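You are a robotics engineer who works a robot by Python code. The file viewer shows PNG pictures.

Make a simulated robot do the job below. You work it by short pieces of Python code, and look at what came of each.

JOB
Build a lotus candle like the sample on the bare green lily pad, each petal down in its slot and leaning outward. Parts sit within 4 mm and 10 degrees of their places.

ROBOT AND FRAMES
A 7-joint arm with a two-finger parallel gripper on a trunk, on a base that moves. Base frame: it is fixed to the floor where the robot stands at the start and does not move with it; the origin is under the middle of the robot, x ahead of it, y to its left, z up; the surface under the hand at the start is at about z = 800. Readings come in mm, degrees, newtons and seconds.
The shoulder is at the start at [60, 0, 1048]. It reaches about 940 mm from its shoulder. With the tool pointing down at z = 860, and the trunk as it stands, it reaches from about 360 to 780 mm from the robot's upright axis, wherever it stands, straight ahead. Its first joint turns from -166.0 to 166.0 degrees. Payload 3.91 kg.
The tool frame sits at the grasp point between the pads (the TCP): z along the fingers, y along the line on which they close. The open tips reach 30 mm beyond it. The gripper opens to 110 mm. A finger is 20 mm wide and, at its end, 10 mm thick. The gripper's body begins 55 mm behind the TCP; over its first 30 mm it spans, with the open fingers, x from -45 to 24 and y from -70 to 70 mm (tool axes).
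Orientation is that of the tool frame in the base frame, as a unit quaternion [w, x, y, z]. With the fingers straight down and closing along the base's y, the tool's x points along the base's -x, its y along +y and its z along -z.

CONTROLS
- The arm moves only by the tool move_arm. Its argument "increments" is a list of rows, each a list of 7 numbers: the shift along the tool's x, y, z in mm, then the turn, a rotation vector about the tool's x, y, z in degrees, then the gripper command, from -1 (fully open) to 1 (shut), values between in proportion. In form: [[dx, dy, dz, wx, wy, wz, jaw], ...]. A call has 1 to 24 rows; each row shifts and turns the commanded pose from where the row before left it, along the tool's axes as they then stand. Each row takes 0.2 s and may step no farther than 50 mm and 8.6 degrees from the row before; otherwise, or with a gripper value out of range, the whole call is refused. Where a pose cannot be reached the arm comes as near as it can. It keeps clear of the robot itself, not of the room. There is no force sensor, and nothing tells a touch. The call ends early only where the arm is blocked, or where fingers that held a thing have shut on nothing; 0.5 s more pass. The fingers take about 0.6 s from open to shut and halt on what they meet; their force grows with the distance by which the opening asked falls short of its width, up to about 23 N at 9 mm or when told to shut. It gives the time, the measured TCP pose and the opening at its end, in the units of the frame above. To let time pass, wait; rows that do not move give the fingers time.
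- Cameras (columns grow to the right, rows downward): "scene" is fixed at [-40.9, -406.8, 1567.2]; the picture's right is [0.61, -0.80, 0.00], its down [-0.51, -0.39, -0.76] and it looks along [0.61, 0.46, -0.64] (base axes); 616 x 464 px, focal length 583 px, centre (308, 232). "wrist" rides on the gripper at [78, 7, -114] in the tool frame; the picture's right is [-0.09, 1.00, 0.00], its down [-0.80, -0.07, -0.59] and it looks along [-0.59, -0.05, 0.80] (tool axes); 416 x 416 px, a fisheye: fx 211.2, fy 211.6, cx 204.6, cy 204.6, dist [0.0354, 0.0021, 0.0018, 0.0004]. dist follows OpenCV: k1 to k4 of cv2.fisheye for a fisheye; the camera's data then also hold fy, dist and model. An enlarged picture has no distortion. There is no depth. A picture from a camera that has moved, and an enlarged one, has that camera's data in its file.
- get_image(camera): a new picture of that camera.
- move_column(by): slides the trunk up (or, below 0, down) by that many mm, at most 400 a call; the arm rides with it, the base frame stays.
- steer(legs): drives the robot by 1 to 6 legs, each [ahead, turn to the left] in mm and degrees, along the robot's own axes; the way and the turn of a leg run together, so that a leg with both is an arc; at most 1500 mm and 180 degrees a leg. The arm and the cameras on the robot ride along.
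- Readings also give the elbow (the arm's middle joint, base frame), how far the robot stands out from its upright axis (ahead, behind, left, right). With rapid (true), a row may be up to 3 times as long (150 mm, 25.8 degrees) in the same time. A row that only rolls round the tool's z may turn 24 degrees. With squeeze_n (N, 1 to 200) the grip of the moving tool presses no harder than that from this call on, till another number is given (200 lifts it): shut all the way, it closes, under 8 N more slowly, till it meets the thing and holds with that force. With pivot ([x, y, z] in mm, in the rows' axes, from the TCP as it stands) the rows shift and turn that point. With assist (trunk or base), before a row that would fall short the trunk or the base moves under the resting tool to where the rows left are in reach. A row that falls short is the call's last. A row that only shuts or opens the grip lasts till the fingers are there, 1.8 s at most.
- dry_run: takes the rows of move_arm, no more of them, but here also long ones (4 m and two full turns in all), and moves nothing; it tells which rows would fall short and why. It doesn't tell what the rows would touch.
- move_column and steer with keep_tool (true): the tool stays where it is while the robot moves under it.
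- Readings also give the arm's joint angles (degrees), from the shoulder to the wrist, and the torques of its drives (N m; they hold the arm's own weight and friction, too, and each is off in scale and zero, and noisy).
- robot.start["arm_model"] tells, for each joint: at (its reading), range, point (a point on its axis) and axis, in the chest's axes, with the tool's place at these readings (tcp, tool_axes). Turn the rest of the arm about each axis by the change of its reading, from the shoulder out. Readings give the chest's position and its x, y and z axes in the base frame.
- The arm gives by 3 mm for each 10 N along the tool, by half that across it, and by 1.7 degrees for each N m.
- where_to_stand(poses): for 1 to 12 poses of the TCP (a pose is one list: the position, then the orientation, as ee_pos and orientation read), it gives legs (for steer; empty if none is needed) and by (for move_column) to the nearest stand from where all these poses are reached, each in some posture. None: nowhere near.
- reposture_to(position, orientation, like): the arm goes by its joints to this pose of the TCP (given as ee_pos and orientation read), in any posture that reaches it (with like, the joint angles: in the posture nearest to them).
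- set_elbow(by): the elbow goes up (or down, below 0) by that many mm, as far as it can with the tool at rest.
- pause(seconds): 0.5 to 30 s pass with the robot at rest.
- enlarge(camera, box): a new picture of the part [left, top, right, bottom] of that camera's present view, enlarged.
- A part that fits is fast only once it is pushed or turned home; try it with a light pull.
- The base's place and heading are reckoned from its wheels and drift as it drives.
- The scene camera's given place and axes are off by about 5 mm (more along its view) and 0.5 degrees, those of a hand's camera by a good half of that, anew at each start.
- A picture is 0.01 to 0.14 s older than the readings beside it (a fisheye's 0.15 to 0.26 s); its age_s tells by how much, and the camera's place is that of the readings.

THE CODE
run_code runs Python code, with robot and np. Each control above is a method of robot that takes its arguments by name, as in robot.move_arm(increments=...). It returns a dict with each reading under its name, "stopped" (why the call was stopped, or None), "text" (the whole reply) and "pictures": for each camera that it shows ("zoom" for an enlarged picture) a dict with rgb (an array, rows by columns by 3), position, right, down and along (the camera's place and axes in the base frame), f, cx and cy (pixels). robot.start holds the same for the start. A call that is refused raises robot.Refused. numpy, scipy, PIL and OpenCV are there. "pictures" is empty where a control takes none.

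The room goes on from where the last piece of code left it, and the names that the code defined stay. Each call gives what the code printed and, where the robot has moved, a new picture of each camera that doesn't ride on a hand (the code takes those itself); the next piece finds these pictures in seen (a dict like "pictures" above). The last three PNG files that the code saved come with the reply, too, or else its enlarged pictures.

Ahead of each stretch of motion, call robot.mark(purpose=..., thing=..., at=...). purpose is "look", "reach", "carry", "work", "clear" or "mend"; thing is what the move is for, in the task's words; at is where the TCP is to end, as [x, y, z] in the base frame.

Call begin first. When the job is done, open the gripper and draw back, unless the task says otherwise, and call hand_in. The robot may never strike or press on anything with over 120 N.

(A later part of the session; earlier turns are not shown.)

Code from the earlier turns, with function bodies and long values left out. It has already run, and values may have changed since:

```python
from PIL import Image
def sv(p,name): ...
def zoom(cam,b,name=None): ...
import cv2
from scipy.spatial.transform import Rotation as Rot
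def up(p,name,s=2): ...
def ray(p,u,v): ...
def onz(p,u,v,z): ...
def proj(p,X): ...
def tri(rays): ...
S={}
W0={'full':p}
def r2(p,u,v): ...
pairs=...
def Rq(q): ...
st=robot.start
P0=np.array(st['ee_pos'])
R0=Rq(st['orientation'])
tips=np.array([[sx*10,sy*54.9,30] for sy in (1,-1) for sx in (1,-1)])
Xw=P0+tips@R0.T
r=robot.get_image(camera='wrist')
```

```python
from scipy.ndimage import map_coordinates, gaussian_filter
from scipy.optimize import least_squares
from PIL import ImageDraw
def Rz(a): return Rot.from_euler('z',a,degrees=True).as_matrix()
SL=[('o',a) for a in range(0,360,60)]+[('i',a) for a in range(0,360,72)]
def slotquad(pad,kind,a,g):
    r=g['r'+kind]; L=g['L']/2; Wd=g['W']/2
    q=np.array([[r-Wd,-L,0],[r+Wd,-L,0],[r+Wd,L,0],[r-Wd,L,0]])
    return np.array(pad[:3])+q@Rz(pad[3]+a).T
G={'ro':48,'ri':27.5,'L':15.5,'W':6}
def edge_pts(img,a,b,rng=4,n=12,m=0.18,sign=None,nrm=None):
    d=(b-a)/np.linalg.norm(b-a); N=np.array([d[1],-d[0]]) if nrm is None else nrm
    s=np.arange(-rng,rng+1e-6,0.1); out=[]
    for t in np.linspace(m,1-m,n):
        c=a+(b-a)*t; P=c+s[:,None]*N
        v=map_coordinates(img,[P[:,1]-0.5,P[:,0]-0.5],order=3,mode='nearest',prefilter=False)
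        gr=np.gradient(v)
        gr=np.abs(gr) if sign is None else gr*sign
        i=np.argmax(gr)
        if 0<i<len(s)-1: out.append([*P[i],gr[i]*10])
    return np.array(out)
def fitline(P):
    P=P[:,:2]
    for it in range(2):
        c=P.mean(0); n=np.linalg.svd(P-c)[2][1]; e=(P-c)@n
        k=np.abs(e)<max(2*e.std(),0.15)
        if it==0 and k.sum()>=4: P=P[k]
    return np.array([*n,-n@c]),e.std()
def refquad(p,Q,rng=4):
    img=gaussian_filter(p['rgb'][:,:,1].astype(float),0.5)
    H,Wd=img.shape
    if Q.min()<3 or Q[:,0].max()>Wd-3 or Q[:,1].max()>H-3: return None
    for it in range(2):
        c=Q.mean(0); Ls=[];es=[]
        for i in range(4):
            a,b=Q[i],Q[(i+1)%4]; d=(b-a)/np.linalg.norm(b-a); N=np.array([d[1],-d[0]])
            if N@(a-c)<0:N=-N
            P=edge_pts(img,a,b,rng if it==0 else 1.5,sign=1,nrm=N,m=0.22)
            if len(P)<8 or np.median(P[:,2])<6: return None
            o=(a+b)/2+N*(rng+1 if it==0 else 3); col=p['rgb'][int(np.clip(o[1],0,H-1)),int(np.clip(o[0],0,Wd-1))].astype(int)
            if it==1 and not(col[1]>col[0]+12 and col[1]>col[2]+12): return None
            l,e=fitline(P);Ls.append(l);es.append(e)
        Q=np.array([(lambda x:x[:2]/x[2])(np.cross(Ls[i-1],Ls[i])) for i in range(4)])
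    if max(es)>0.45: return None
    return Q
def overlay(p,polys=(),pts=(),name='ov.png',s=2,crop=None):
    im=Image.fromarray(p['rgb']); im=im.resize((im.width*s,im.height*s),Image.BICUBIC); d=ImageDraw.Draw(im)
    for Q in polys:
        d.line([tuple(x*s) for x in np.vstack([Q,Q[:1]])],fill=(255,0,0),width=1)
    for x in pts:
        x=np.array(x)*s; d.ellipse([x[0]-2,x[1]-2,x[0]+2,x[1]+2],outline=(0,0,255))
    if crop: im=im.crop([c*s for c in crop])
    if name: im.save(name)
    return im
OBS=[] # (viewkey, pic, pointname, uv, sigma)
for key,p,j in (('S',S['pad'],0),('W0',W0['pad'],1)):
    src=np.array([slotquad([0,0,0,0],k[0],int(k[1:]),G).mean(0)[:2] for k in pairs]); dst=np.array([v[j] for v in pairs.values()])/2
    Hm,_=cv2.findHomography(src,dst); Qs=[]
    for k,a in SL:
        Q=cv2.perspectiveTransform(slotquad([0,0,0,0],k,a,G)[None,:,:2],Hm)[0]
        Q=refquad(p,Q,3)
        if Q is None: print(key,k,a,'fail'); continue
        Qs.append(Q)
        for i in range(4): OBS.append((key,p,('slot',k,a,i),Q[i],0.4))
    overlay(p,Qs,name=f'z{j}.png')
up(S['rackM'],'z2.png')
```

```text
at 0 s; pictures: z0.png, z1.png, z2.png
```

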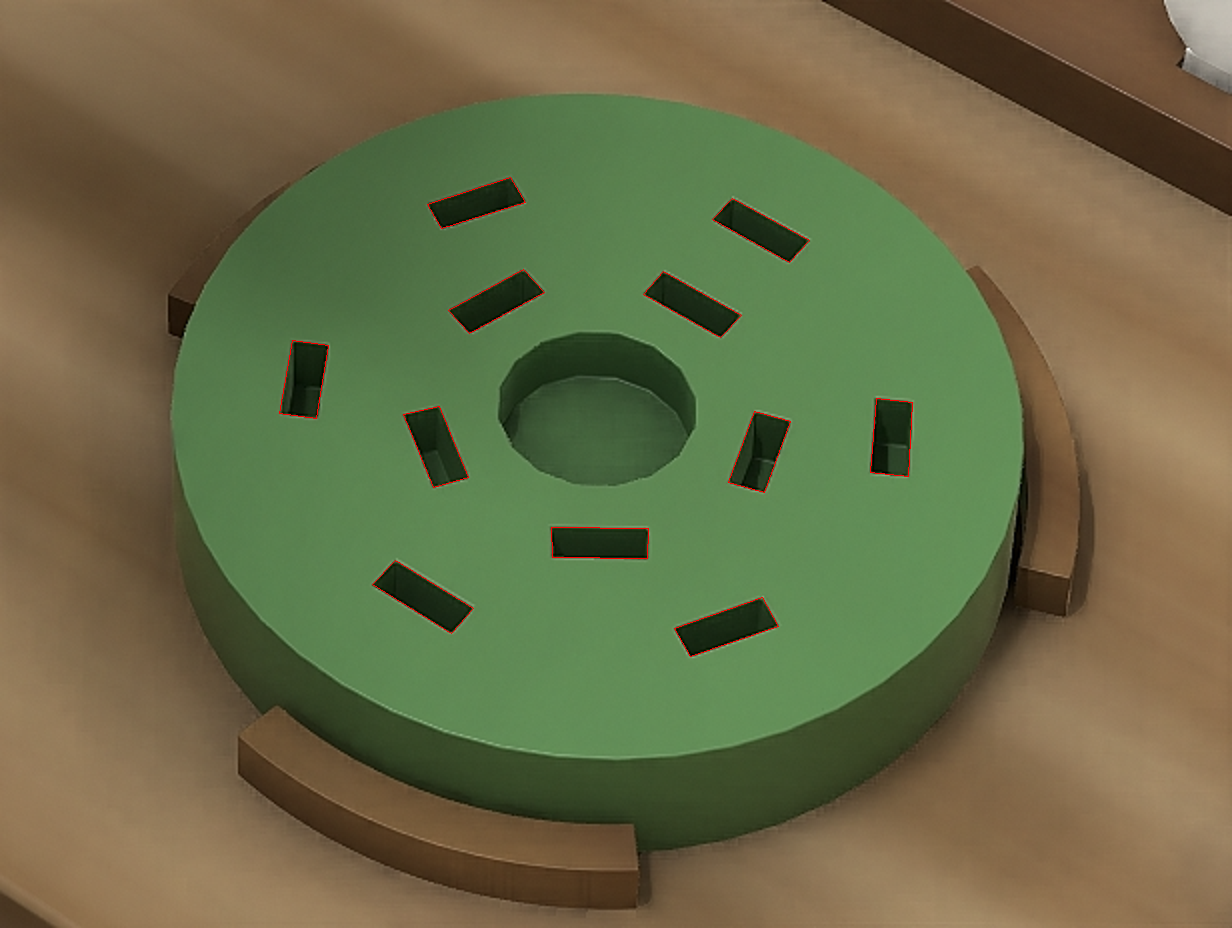

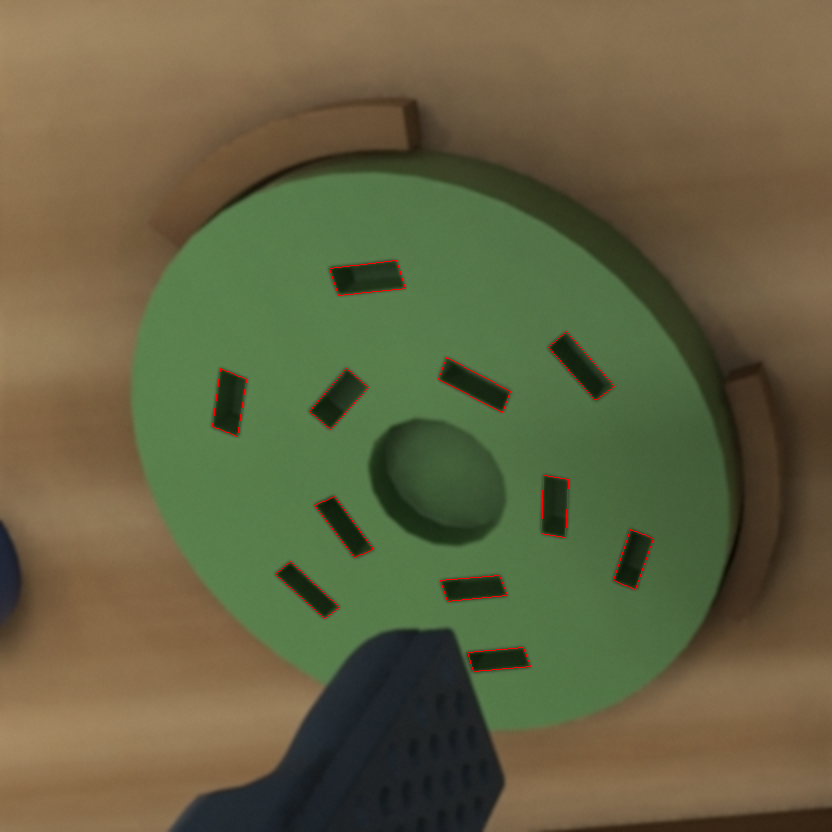

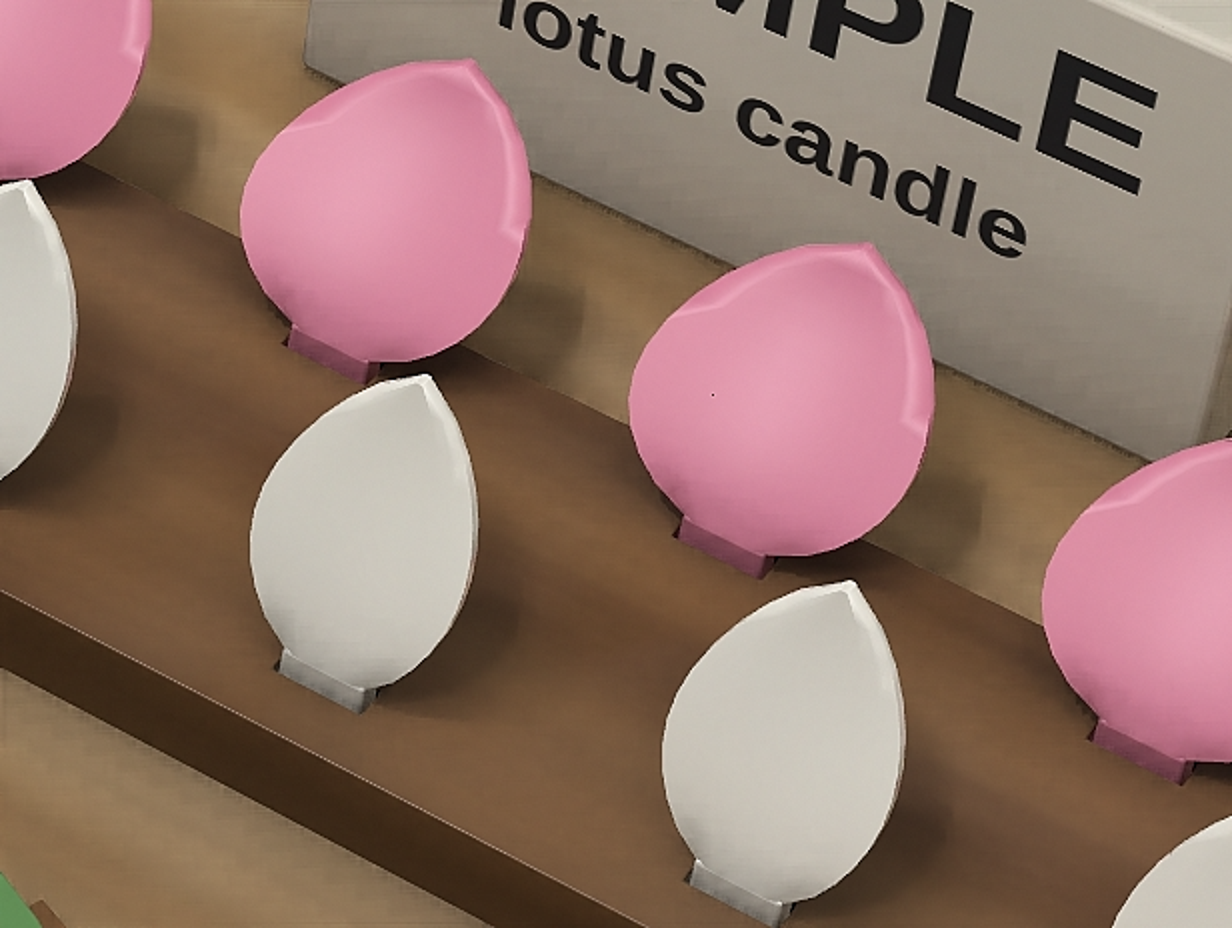

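```python
VIEW={'W0':(P0,R0,109.8)}
def add(key,p,name,u,v,s=1.0): OBS.append((key,p,name,np.array([u,v])/2,s))
for p,L in ((S['rackL'],[(('rack','w',0,1),178,663),(('rack','w',0,-1),255,701),(('rack','w',1,1),542,850),(('rack','w',1,-1),626,892),(('rack','p',0,1),221,374),(('rack','p',1,1),568,544),(('rack','p',2,1),938,725),(('rack','p',2,-1),1021,765),(('tip','w',0),306,379),(('tip','w',1),682,562),(('tip','p',0),398,104),(('tip','p',1),752,267),(('tip','p',2),1127,441)]),
  (S['rackM'],[(('rack','w',2,1),274,670),(('rack','w',2,-1),362,714),(('rack','w',3,1),685,880),(('rack','p',3,1),673,537),(('rack','p',3,-1),762,580),(('tip','w',2),427,375),(('tip','w',3),851,581),(('tip','p',3),869,243)]),
  (S['rackR'],[(('rack','w',3,-1),124,572),(('rack','w',4,1),467,748),(('rack','w',4,-1),568,799),(('rack','p',4,1),433,381),(('rack','p',4,-1),528,428),(('rack','p',5,1),873,598),(('rack','p',5,-1),975,647),(('tip','w',4),650,445),(('tip','p',4),638,81),(('tip','p',5),1088,289)]),
  (S['candle'],[(('fin','W0',1,1),785,708),(('fin','W0',-1,1),889,638),(('free','wick'),554,296)]),(S['fR'],[(('fin','W0',1,-1),557,647)])):
    for n,u,v in L: add('S',p,n,u,v,2.0 if n[0]=='tip' else 1.0)
for p,L in ((W0['fL'],[(('fin','W0',1,-1),581,131),(('fin','W0',-1,-1),638,297)]),(W0['fR'],[(('fin','W0',1,1),103,190),(('fin','W0',-1,1),81,353)]),(W0['candle'],[(('free','wick'),439,496)]),
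  (W0['rack'],[(('tip','w',0),532,447),(('tip','w',1),254,469),(('rack','w',0,0),530,254),(('rack','w',1,0),270,275),(('rack','p',0,0),680,416),(('rack','p',1,0),437,435),(('rack','p',2,0),199,454)])):
    for n,u,v in L: add('W0',p,n,u,v,2.0 if n[0]=='tip' else 1.0)
PR={'sc':(np.zeros(6),np.array([5,5,10,.5,.5,.5])),'wc':(np.zeros(6),np.array([3,3,5,.3,.3,.3])),
 'pad':(np.array([483,-70,820,0.]),np.array([50,50,50,10])),'g':(np.array([48,27.5,15.5,6.]),np.ones(4)*5),
 'rack':(np.array([620,-110,814,0.,70,60,0]),np.array([50,50,50,5,5,5,2])),
 'tipw':(np.array([20,50.]),np.ones(2)*30),'tipp':(np.array([36,45.]),np.ones(2)*30),
 'fin':(np.array([10,28.,0]),np.array([1,8,.3])),'wick':(np.array([560,470,860.]),np.ones(3)*100)}
X={k:v[0].copy() for k,v in PR.items()}
def corr(p,c):
    q=dict(p); B=np.stack([p['right'],p['down'],p['along']],1); U,_,Vt=np.linalg.svd(B); B=U@Vt
    q['position']=np.array(p['position'])+B@c[:3]; B=B@Rot.from_rotvec(np.radians(c[3:])).as_matrix()
    q['right'],q['down'],q['along']=B.T; return q
def cam(key,p,x=None):
    x=x or X
    if key=='S': return corr(p,x['sc'])
    return corr(p,x['wc']+x.get('v'+key,np.zeros(6)))
def rackslot(k,i,x=None):
    x=x or X; r=x['rack']
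    l=np.array([0,(2-i)*r[4],0]) if k=='w' else np.array([r[5],(2.5-i)*r[4]+r[6],0])
    return r[:3]+Rz(r[3])@l
def gd(x=None):
    x=x or X; return dict(zip(['ro','ri','L','W'],x['g']))
def point(n,x):
    if n[0]=='slot': return slotquad(x['pad'],n[1],n[2],gd(x))[n[3]]
    if n[0]=='rack': return rackslot(n[1],n[2],x)+Rz(x['rack'][3])@np.array([-x['g'][3]/2,n[3]*x['g'][2]/2,0])
    if n[0]=='tip': t=x['tip'+n[1]]; return rackslot(n[1],n[2],x)+Rz(x['rack'][3])@np.array([t[0],0,t[1]])
    if n[0]=='fin': P,R,gp=VIEW[n[1]]; return P+R@np.array([n[2]*x['fin'][0],n[3]*(gp/2+x['fin'][2]),x['fin'][1]])
    if n[0]=='tool': P,R,gp=VIEW[n[1]]; return P+R@x[n[2]]
    if n[0]=='free': return x[n[1]]
def BA(show=True):
    global X
    ks=list(PR); 
    for k in ks: X.setdefault(k,PR[k][0].copy())
    sz=np.cumsum([0]+[len(PR[k][0]) for k in ks])
    un=lambda v:{k:v[sz[i]:sz[i+1]] for i,k in enumerate(ks)}
    grp={}
    for o in OBS: grp.setdefault(id(o[1]),[]).append(o)
    names=set(o[2] for o in OBS)
    def res(v,rep=False):
        x=un(v); out=[]; pt={n:point(n,x) for n in names}
        for L in grp.values():
            c=cam(L[0][0],L[0][1],x); e=proj(c,[pt[o[2]] for o in L])-np.array([o[3] for o in L])
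            if rep: print(L[0][0],L[0][2][0],len(L),'rms %.2f'%np.sqrt((e**2).mean()),[(o[2],ee.round(1).tolist()) for o,ee in zip(L,e) if np.linalg.norm(ee)>2.5*o[4]][:6])
            out.append((e/np.array([o[4] for o in L])[:,None]).ravel())
        for k in ks: out.append((x[k]-PR[k][0])/PR[k][1])
        return np.concatenate(out)
    s=least_squares(res,np.concatenate([X[k] for k in ks]),loss='soft_l1',f_scale=2.5,x_scale='jac',max_nfev=25)
    X=un(s.x); sd=un(np.sqrt(np.diag(np.linalg.inv(s.jac.T@s.jac))))
    if show:
        res(s.x,True)
        for k in ks: print(k,X[k],'+-',sd[k])
BA()
```

```text
S slot 44 rms 0.25 []
W0 slot 44 rms 0.25 []
S rack 13 rms 0.37 []
S rack 8 rms 0.39 []
S rack 10 rms 0.29 []
S fin 3 rms 0.49 []
S fin 1 rms 0.17 []
W0 fin 2 rms 0.42 []
W0 fin 2 rms 0.29 []
W0 free 1 rms 0.12 []
W0 tip 7 rms 0.52 []
sc [-1.59 -4.16  3.98  0.34 -0.12 -0.39] +- [1.52 2.71 5.19 0.07 0.1  0.07]
wc [ 0.17 -3.58  4.91  0.05  0.19  0.2 ] +- [0.36 2.01 2.73 0.07 0.11 0.08]
pad [481.5  -64.27 826.65   0.52] +- [0.58 0.86 3.88 0.1 ]
g [46.67 26.79 14.92  5.77] +- [0.28 0.16 0.1  0.05]
rack [ 611.35 -102.83  818.58    0.57   67.47   59.52   -0.08] +- [1.33 1.16 3.95 0.11 0.41 0.41 0.16]
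tipw [18.27 48.14] +- [0.65 0.74]
tipp [34.71 36.08] +- [0.74 0.72]
fin [ 9.53 28.31  0.35] +- [0.11 3.41 0.31]
wick [621.09 398.92 855.79] +- [19.42 23.73 21.64]
at 0 s; pictures: none, as the robot has not moved
```

```python
RD=np.diag([-1.,1,-1])
def Rt(yaw,pitch=0): return Rz(yaw)@Rot.from_euler('y',pitch,degrees=True).as_matrix()@RD
CMD={'P':P0.copy(),'R':R0.copy(),'gap':110.}
LAST=st
def jaw(g): return float(np.clip(1-g/55,-1,1))
def mkrows(poses):
    P,R=CMD['P'],CMD['R']; rows=[]
    for Pn,Rn,g in poses:
        rows.append([*map(float,R.T@(np.array(Pn)-P)),*map(float,np.degrees(Rot.from_matrix(R.T@Rn).as_rotvec())),jaw(g)]); P,R=np.array(Pn,float),Rn
    return rows
def run(poses,**kw):
    global LAST
    for i in range(0,len(poses),24):
        ch=poses[i:i+24]
        r=robot.move_arm(increments=mkrows(ch),**kw); LAST=r
        CMD.update(P=np.array(ch[-1][0],float),R=ch[-1][1],gap=ch[-1][2])
        if r['stopped']: print('STOPPED',r['text']); break
    R=Rq(r['orientation'])
    print('pos',r['ee_pos'],'err',np.array(r['ee_pos'])-CMD['P'],'rot err',np.degrees(Rot.from_matrix(R@CMD['R'].T).as_rotvec()),'gap',r['finger_gap'],'j',r['joint angles'],'chest',r['chest position'])
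    return r
def line(P,R=None,gap=None,step=35,rstep=7,n=None):
    P=np.array(P,float); R=CMD['R'] if R is None else R; gap=CMD['gap'] if gap is None else gap
    w=Rot.from_matrix(CMD['R'].T@R).as_rotvec()
    n=n or int(max(1,np.ceil(np.linalg.norm(P-CMD['P'])/step),np.ceil(np.degrees(np.linalg.norm(w))/rstep)))
    return [(CMD['P']+(P-CMD['P'])*t,CMD['R']@Rot.from_rotvec(w*t).as_matrix(),gap) for t in np.arange(1,n+1)/n]
tgt=rackslot('p',5)+[17,0,48]; print(tgt)
print(robot.dry_run(increments=mkrows([(tgt+[0,0,60],RD,60),(tgt,RD,60)]))['text'])
robot.mark(purpose='reach',thing='pink petal',at=tgt.tolist())
r=run(line([530,-60,990],gap=62))
print(r['text'],r['pictures'].keys())
W1={'full':robot.get_image(camera='wrist')['pictures']['wrist']}; up(W1['full'],'z0.png')
VIEW['W1']=(np.array(r['ee_pos']),Rq(r['orientation']),r['finger_gap'])
```

```text
[ 689.55 -270.98  866.58]
every row is in reach
pos [530.7, -62.8, 990.9] err [ 0.7 -2.8  0.9] rot err [0.11 0.11 0.  ] gap 62.1 j [6.1, 22.2, -2.0, 106.5, 1.0, 51.4, -8.5] chest [-0.5, -0.4, 1048.8]
clock: 1.5
ee_pos: [530.7, -62.8, 990.9]
orientation: [-0.001, 0.0, 1.0, 0.001]
finger_gap: 62.1
joint angles: [6.1, 22.2, -2.0, 106.5, 1.0, 51.4, -8.5]
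joint torques: [-0.58, -16.53, -0.46, -6.53, -0.17, 0.06, 0.05]
elbow: [239.5, -21.9, 1382.0]
joints allow a turn about the tool's z of: [230.0, -220.0]
trunk travel left (down, up): [-493.0, 117.0]
robot x, y, heading: [0.2, 0.9, -0.0]
stands out: [581.0, 250.0, 258.0, 258.0]
chest position: [-0.5, -0.4, 1048.8]
chest axes: [[1.0, -0.0001, 0.0003], [0.0001, 1.0, -0.0003], [-0.0003, 0.0003, 1.0]] dict_keys([])
at 2 s; pictures: scene, z0.png
```

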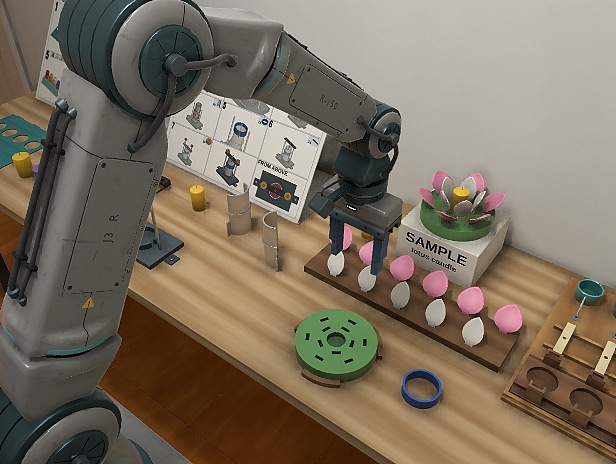

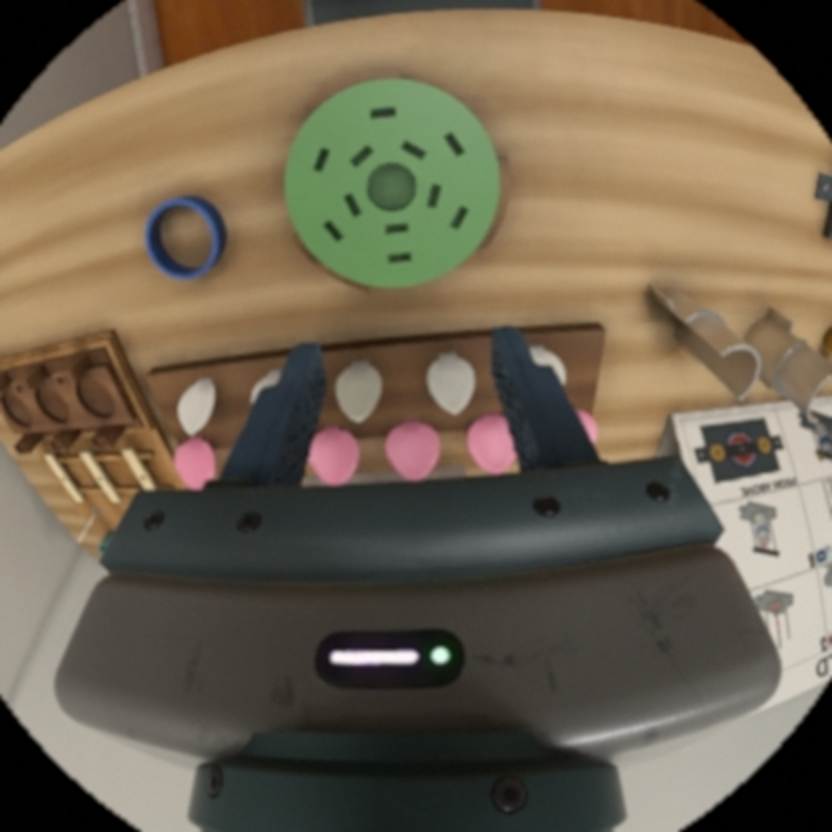

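```python
def addview(key,r=None,sp=0.6,sr=0.1):
    r=r or LAST
    VIEW[key]=(np.array(r['ee_pos']),Rq(r['orientation']),r['finger_gap'])
    PR['v'+key]=(np.zeros(6),np.array([sp]*3+[sr]*3))
addview('W1'); addview('W0',st)
def padobs(key,p,rng=4,skip=(),pre=True,store=True):
    c=cam(key,p); img=gaussian_filter(p['rgb'][:,:,1].astype(float),1.0)
    sl=[s for s in SL if s not in skip]
    Q0=[proj(c,slotquad(X['pad'],k,a,gd())) for k,a in sl]
    sh=np.zeros(2)
    if pre:
        ins=np.vstack([q.mean(0)+(q-q.mean(0))*f for q in Q0 for f in (0.3,0.8)]); outs=np.vstack([q.mean(0)+((q+np.roll(q,1,0))/2-q.mean(0))*f for q in Q0 for f in (1.3,1.6)])
        f=lambda P:map_coordinates(img,[P[:,1]-.5,P[:,0]-.5],order=1,mode='nearest').mean()
        sh=np.array(max(((dx,dy) for dx in range(-14,15) for dy in range(-14,15)),key=lambda d:f(outs+d)-f(ins+d)))
    Qs=[];out=[]
    for (k,a),Q in zip(sl,Q0):
        Q=refquad(p,Q+sh,rng)
        if Q is None: continue
        Qs.append(Q)
        for i in range(4): out.append((key,p,('slot',k,a,i),Q[i],0.4))
    if store: OBS.extend(out)
    print(key,'shift',sh,'n',len(Qs)); return Qs if store else out
W1['pad']=zoom('wrist',[145,42,247,144]); overlay(W1['pad'],padobs('W1',W1['pad']),name='z0.png')
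W1['rack']=zoom('wrist',[150,150,262,262]); up(W1['rack'],'z1.png',3)
W1['rackR']=zoom('wrist',[65,175,140,250])
S['far']=zoom('scene',[0,115,110,198]); up(S['far'],'z2.png')
S['f1']=zoom('scene',[305,210,408,288])
```

```text
W1 shift [-7  1] n 11
at 2 s; pictures: z0.png, z1.png, z2.png
```

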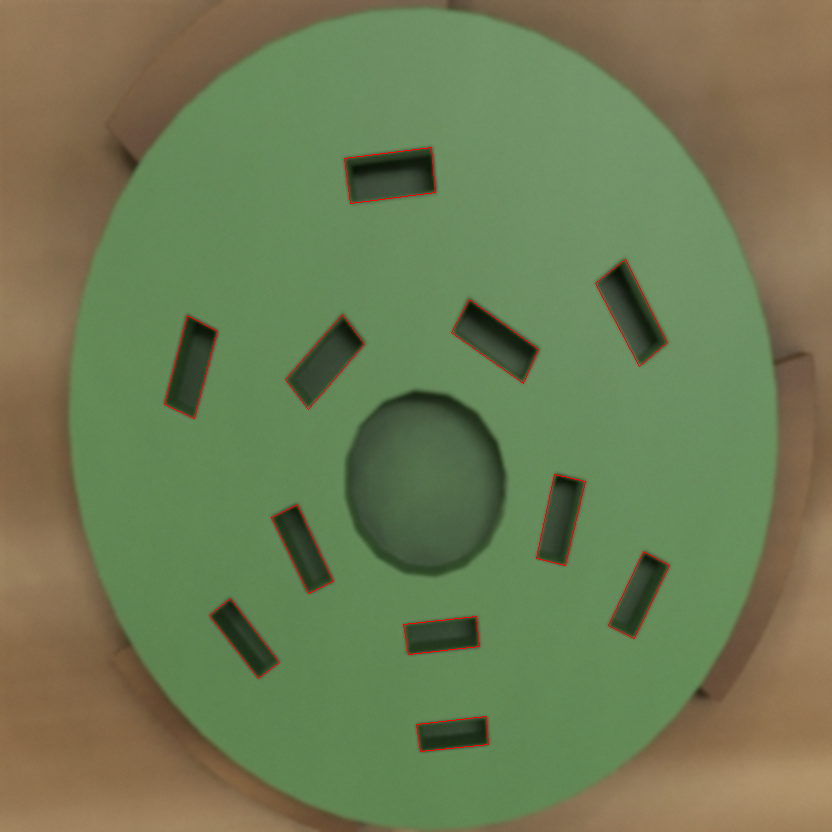

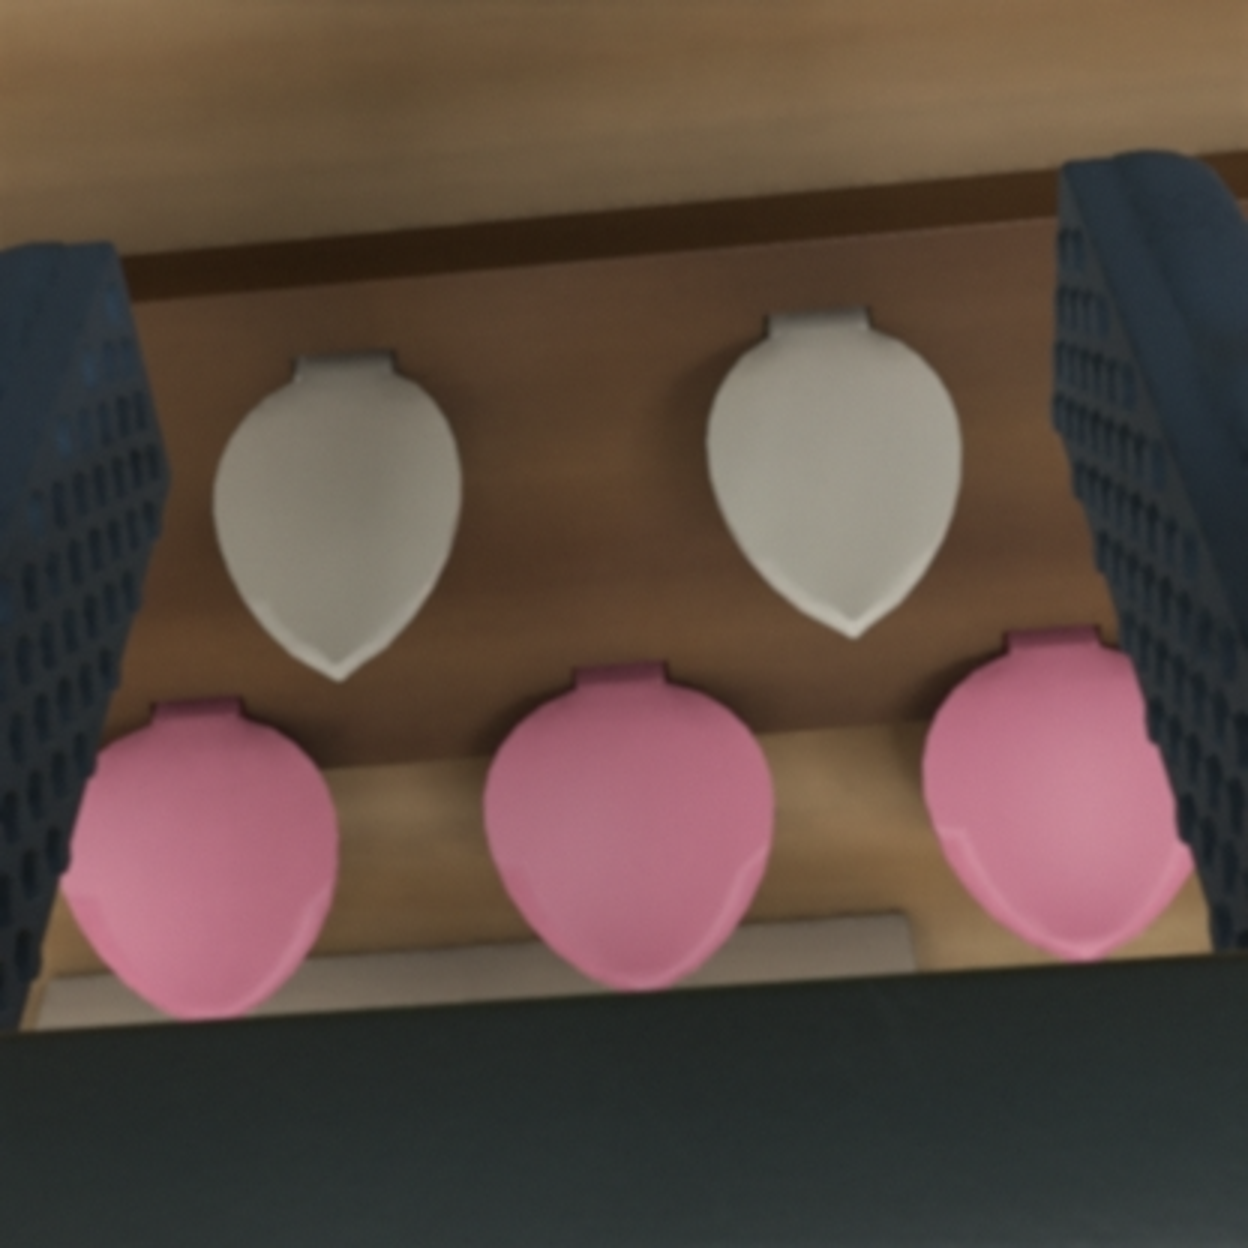

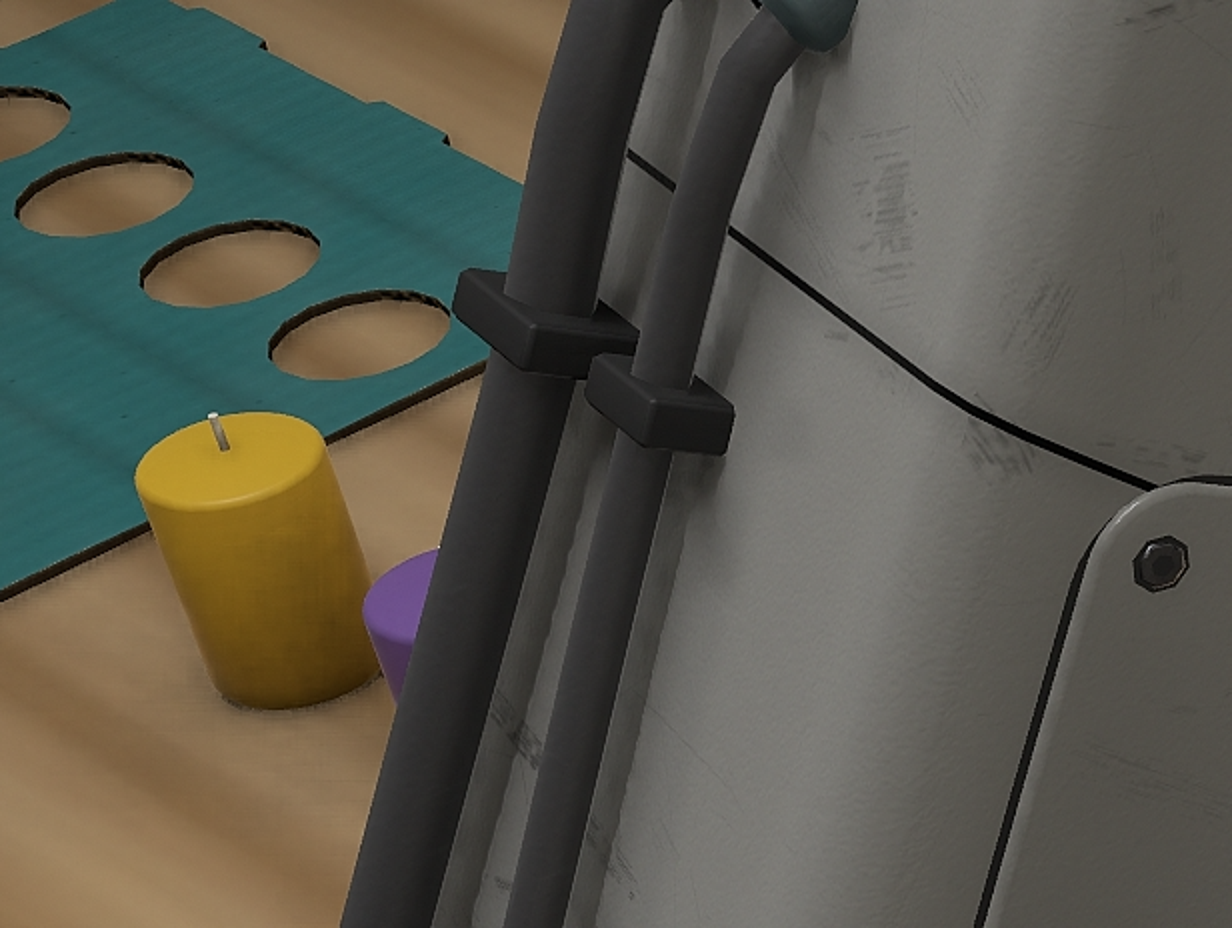

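```python
def add3(key,p,name,u,v,s=1.0): OBS.append((key,p,name,np.array([u,v])/3,s))
for n,u,v in [(('rack','w',2,-1),295,357),(('rack','w',2,1),397,350),(('rack','w',1,-1),765,314),(('rack','w',1,1),872,305),(('rack','p',3,-1),152,703),(('rack','p',3,1),244,696),(('rack','p',2,-1),573,668),(('rack','p',2,1),668,660),(('rack','p',1,-1),1005,632),(('rack','p',1,1),1101,624),(('tip','w',2),338,681),(('tip','w',1),854,637),(('fin','W1',1,-1),113,241),(('fin','W1',-1,-1),171,477),(('fin','W1',1,1),1061,162),(('fin','W1',-1,1),1051,403)]:
    add3('W1',W1['rack'],n,u,v,2.0 if n[0]=='tip' else 1.0)
# per-view pose correction applied in the world to the tool (camera and fingers together)
def toolpose(key,x):
    P,R,gp=VIEW[key]; v=x.get('v'+key,np.zeros(6))
    return P+v[:3],Rot.from_rotvec(np.radians(v[3:])).as_matrix()@R,gp
B0=np.stack([W0['full'][k] for k in ('right','down','along')],1); B1=np.stack([W1['full'][k] for k in ('right','down','along')],1)
print(R0.T@(W0['full']['position']-P0), VIEW['W1'][1].T@(W1['full']['position']-VIEW['W1'][0]))
print(np.degrees(Rot.from_matrix((R0.T@B0)@(VIEW['W1'][1].T@B1).T).as_rotvec()))
def cam(key,p,x=None):
    x=x or X
    if key=='S': return corr(p,x['sc'])
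    q=corr(p,x['wc'])
    if 'v'+key in x:
        v=x['v'+key]; D=Rot.from_rotvec(np.radians(v[3:])).as_matrix(); P=VIEW[key][0]
        q['position']=P+v[:3]+D@(q['position']-P)
        for k in ('right','down','along'): q[k]=D@q[k]
    return q
_point=point
def point(n,x):
    if n[0]=='fin': P,R,gp=toolpose(n[1],x); return P+R@np.array([n[2]*x['fin'][0],n[3]*(gp/2+x['fin'][2]),x['fin'][1]])
    if n[0]=='tool': P,R,gp=toolpose(n[1],x); return P+R@x[n[2]]
    return _point(n,x)
BA()
overlay(S['f1'],pts=proj(cam('S',S['f1']),[point(('fin','W1',a,b),X) for a in (1,-1) for b in (1,-1)]),name='z0.png')
```

```text
[  76.3    7.1 -113.9] [  78.83    7.53 -113.13]
[ 0.03 -0.12  0.03]
S slot 44 rms 0.24 []
W0 slot 44 rms 0.27 []
S rack 13 rms 0.40 []
S rack 8 rms 0.38 []
S rack 10 rms 0.30 []
S fin 3 rms 0.54 []
S fin 1 rms 0.07 []
W0 fin 2 rms 3.56 [(('fin', 'W0', 1, -1), [0.9, -4.1]), (('fin', 'W0', -1, -1), [0.7, -5.7])]
W0 fin 2 rms 3.63 [(('fin', 'W0', 1, 1), [-0.1, -5.1]), (('fin', 'W0', -1, 1), [-0.0, -5.2])]
W0 free 1 rms 0.24 []
W0 tip 7 rms 0.60 []
W1 slot 44 rms 0.24 []
W1 rack 16 rms 3.62 [(('fin', 'W1', 1, -1), [-0.3, 10.4]), (('fin', 'W1', -1, -1), [-0.6, 9.1]), (('fin', 'W1', 1, 1), [-1.2, 10.3]), (('fin', 'W1', -1, 1), [-0.3, 10.7])]
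sc [-0.09 -4.36 -7.83  0.38 -0.11 -0.42] +- [1.86 2.58 3.86 0.07 0.12 0.1 ]
wc [-0.04 -0.98  1.45  0.15  0.22  0.24] +- [0.38 1.88 2.56 0.1  0.13 0.12]
pad [482.09 -66.68 825.91   0.53] +- [0.59 0.63 3.38 0.14]
g [47.25 27.13 15.09  5.88] +- [0.19 0.11 0.07 0.04]
rack [ 613.68 -105.56  817.66    0.6    68.3    60.33   -0.08] +- [0.94 0.82 3.43 0.15 0.28 0.3  0.15]
tipw [18.55 48.75] +- [0.62 0.7 ]
tipp [35.14 36.51] +- [0.73 0.7 ]
fin [ 9.56 26.62  1.08] +- [0.17 3.16 0.2 ]
wick [634.4  415.68 843.47] +- [18.92 22.9  20.87]
vW1 [ 0.2   0.7   0.19 -0.02 -0.03 -0.06] +- [0.5  0.58 0.47 0.09 0.08 0.07]
vW0 [-0.21 -0.71 -0.25  0.02  0.05  0.01] +- [0.5  0.58 0.48 0.09 0.08 0.07]
at 2 s; pictures: z0.png
```

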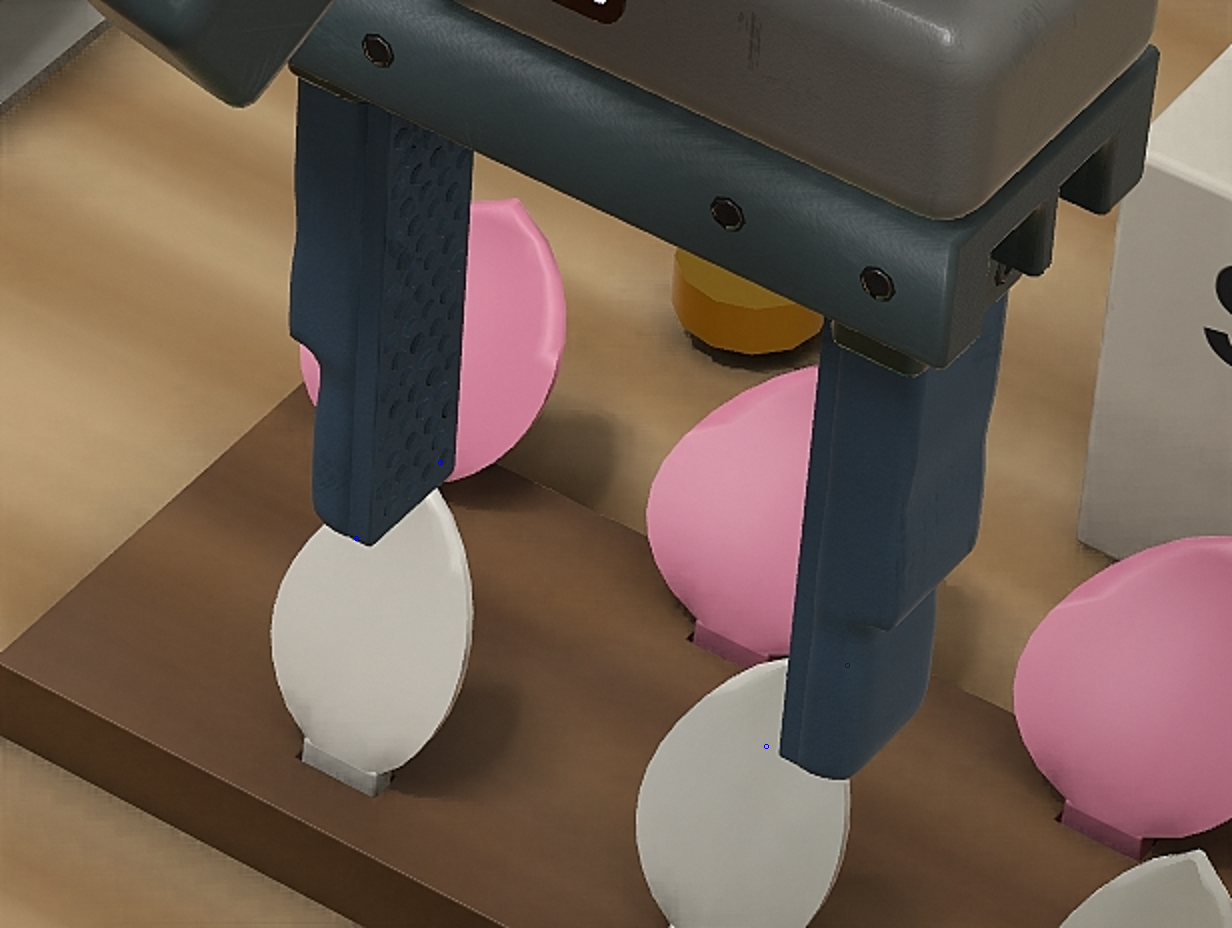

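```python
def orth(B): U,_,Vt=np.linalg.svd(B); return U@Vt
MB=orth(R0.T@B0+VIEW['W1'][1].T@B1); MP=np.array([78,7,-114.])
def addview(key,full,r=None,sp=0.6,sr=0.08):
    r=r or LAST
    B=orth(np.stack([full[k] for k in ('right','down','along')],1))
    R=orth(Rq(r['orientation'])+B@MB.T)
    Pc=np.array(full['position'])-R@MP
    VIEW[key]=((np.array(r['ee_pos'])+Pc)/2,R,r['finger_gap'])
    PR['v'+key]=(np.zeros(6),np.array([sp]*3+[sr]*3)); X['v'+key]=np.zeros(6)
    CMDS[key]=(CMD['P'].copy(),CMD['R'].copy())
    print(key,'ee',r['ee_pos'],'fromcam',Pc,'cmd',CMD['P'])
CMDS={}
addview('W0',W0['full'],st); CMDS['W0']=(P0,R0); addview('W1',W1['full'])
def wcam(p,P,R,x=None):
    x=x or X; q=dict(p); q['position']=P+R@MP; q['right'],q['down'],q['along']=(R@MB).T
    return corr(q,x['wc'])
def cam(key,p,x=None):
    x=x or X
    if key=='S': return corr(p,x['sc'])
    P,R,_=toolpose(key,x); return wcam(p,P,R,x)
for n,u,v in [(('fin','W1',1,1),371,547),(('fin','W1',-1,1),455,470),(('fin','W1',1,-1),779,754)]: add('S',S['f1'],n,u,v)
BA()
tgt=rackslot('p',5)+[17,0,48]; print(tgt)
r=run(line(tgt+[-25,8,62],gap=62))
W2={'full':robot.get_image(camera='wrist')['pictures']['wrist']}; up(W2['full'],'z0.png'); addview('W2',W2['full'])
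```

```text
W0 ee [433.7, 71.0, 1047.5] fromcam [ 435.46   71.08 1047.44] cmd [530. -60. 990.]
W1 ee [530.7, -62.8, 990.9] fromcam [529.81 -62.25 989.99] cmd [530. -60. 990.]
S slot 44 rms 0.25 []
W0 slot 44 rms 0.26 []
S rack 13 rms 0.42 []
S rack 8 rms 0.38 []
S rack 10 rms 0.33 []
S fin 3 rms 0.51 []
S fin 1 rms 0.97 []
W0 fin 2 rms 0.60 []
W0 fin 2 rms 0.99 []
W0 free 1 rms 0.21 []
W0 tip 7 rms 0.62 []
W1 slot 44 rms 0.29 []
W1 rack 16 rms 0.84 []
S fin 3 rms 4.16 [(('fin', 'W1', 1, 1), [-5.9, -0.2]), (('fin', 'W1', -1, 1), [-5.8, 0.6]), (('fin', 'W1', 1, -1), [-5.5, 1.9])]
sc [ 0.26 -4.29  1.75  0.4  -0.16 -0.47] +- [1.57 2.57 3.72 0.07 0.1  0.08]
wc [-0.09 -0.63  3.8   0.2   0.37  0.27] +- [0.39 1.88 2.57 0.11 0.13 0.08]
pad [482.86 -65.16 827.27   0.6 ] +- [0.57 0.61 3.35 0.11]
g [46.82 26.89 14.95  5.83] +- [0.18 0.1  0.06 0.04]
rack [ 613.23 -103.49  819.08    0.64   67.65   59.74   -0.02] +- [0.9  0.76 3.4  0.12 0.27 0.29 0.14]
tipw [18.36 48.32] +- [0.61 0.69]
tipp [34.84 36.16] +- [0.72 0.69]
fin [ 9.5  26.75  0.63] +- [0.09 3.17 0.18]
wick [633.57 413.5  844.15] +- [19.09 23.29 21.15]
vW1 [-0.12  0.59  0.49  0.43  0.24 -0.06] +- [0.49 0.56 0.49 0.15 0.11 0.06]
vW0 [ 0.09 -0.62 -0.54 -0.17 -0.19  0.03] +- [0.49 0.57 0.5  0.1  0.1  0.06]
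[ 691.85 -271.97  867.08]
pos [664.5, -262.5, 929.7] err [-2.35  1.47  0.62] rot err [ 0.11  0.11 -0.11] gap 62.1 j [22.1, 53.2, -2.9, 61.4, 2.6, 65.6, -24.9] chest [-0.5, -0.4, 1048.9]
W2 ee [664.5, -262.5, 929.7] fromcam [ 664.39 -262.65  929.55] cmd [ 666.85 -263.97  929.08]
at 4 s; pictures: scene, z0.png
```

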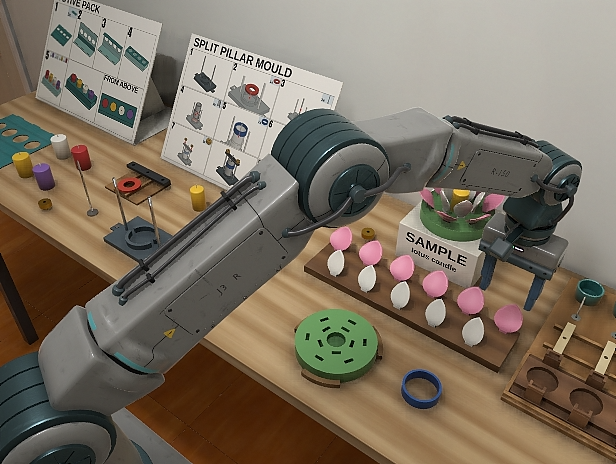

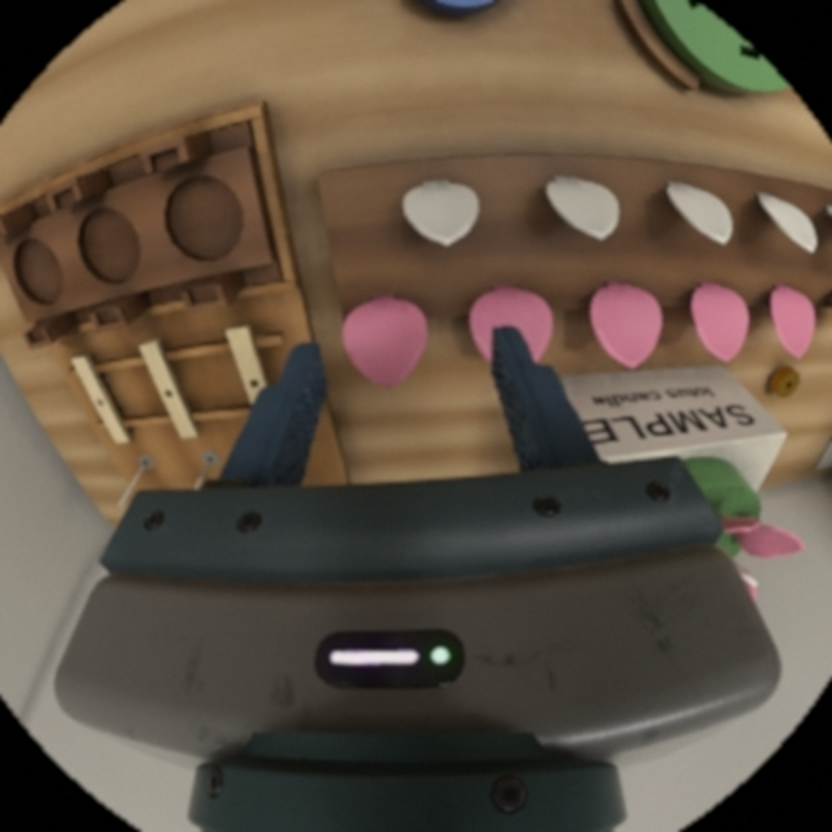

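```python
W2['a']=zoom('wrist',[165,82,285,202]); W2['b']=zoom('wrist',[265,80,380,195])
S['f2']=zoom('scene',[462,250,565,328])
allr=[('rack',k,i,s) for k,n in (('w',5),('p',6)) for i in range(n) for s in (1,-1)]+[('tip',k,i) for k,n in (('w',5),('p',6)) for i in range(n)]
overlay(W2['a'],pts=proj(cam('W2',W2['a']),[point(n,X) for n in allr]),name='z0.png',s=3)
overlay(W2['b'],pts=proj(cam('W2',W2['b']),[point(n,X) for n in allr]),name='z1.png',s=3)
overlay(S['f2'],pts=proj(cam('S',S['f2']),[point(('fin','W2',a,b),X) for a in (1,-1) for b in (1,-1)]),name='z2.png')
```

```text
at 4 s; pictures: z0.png, z1.png, z2.png
```

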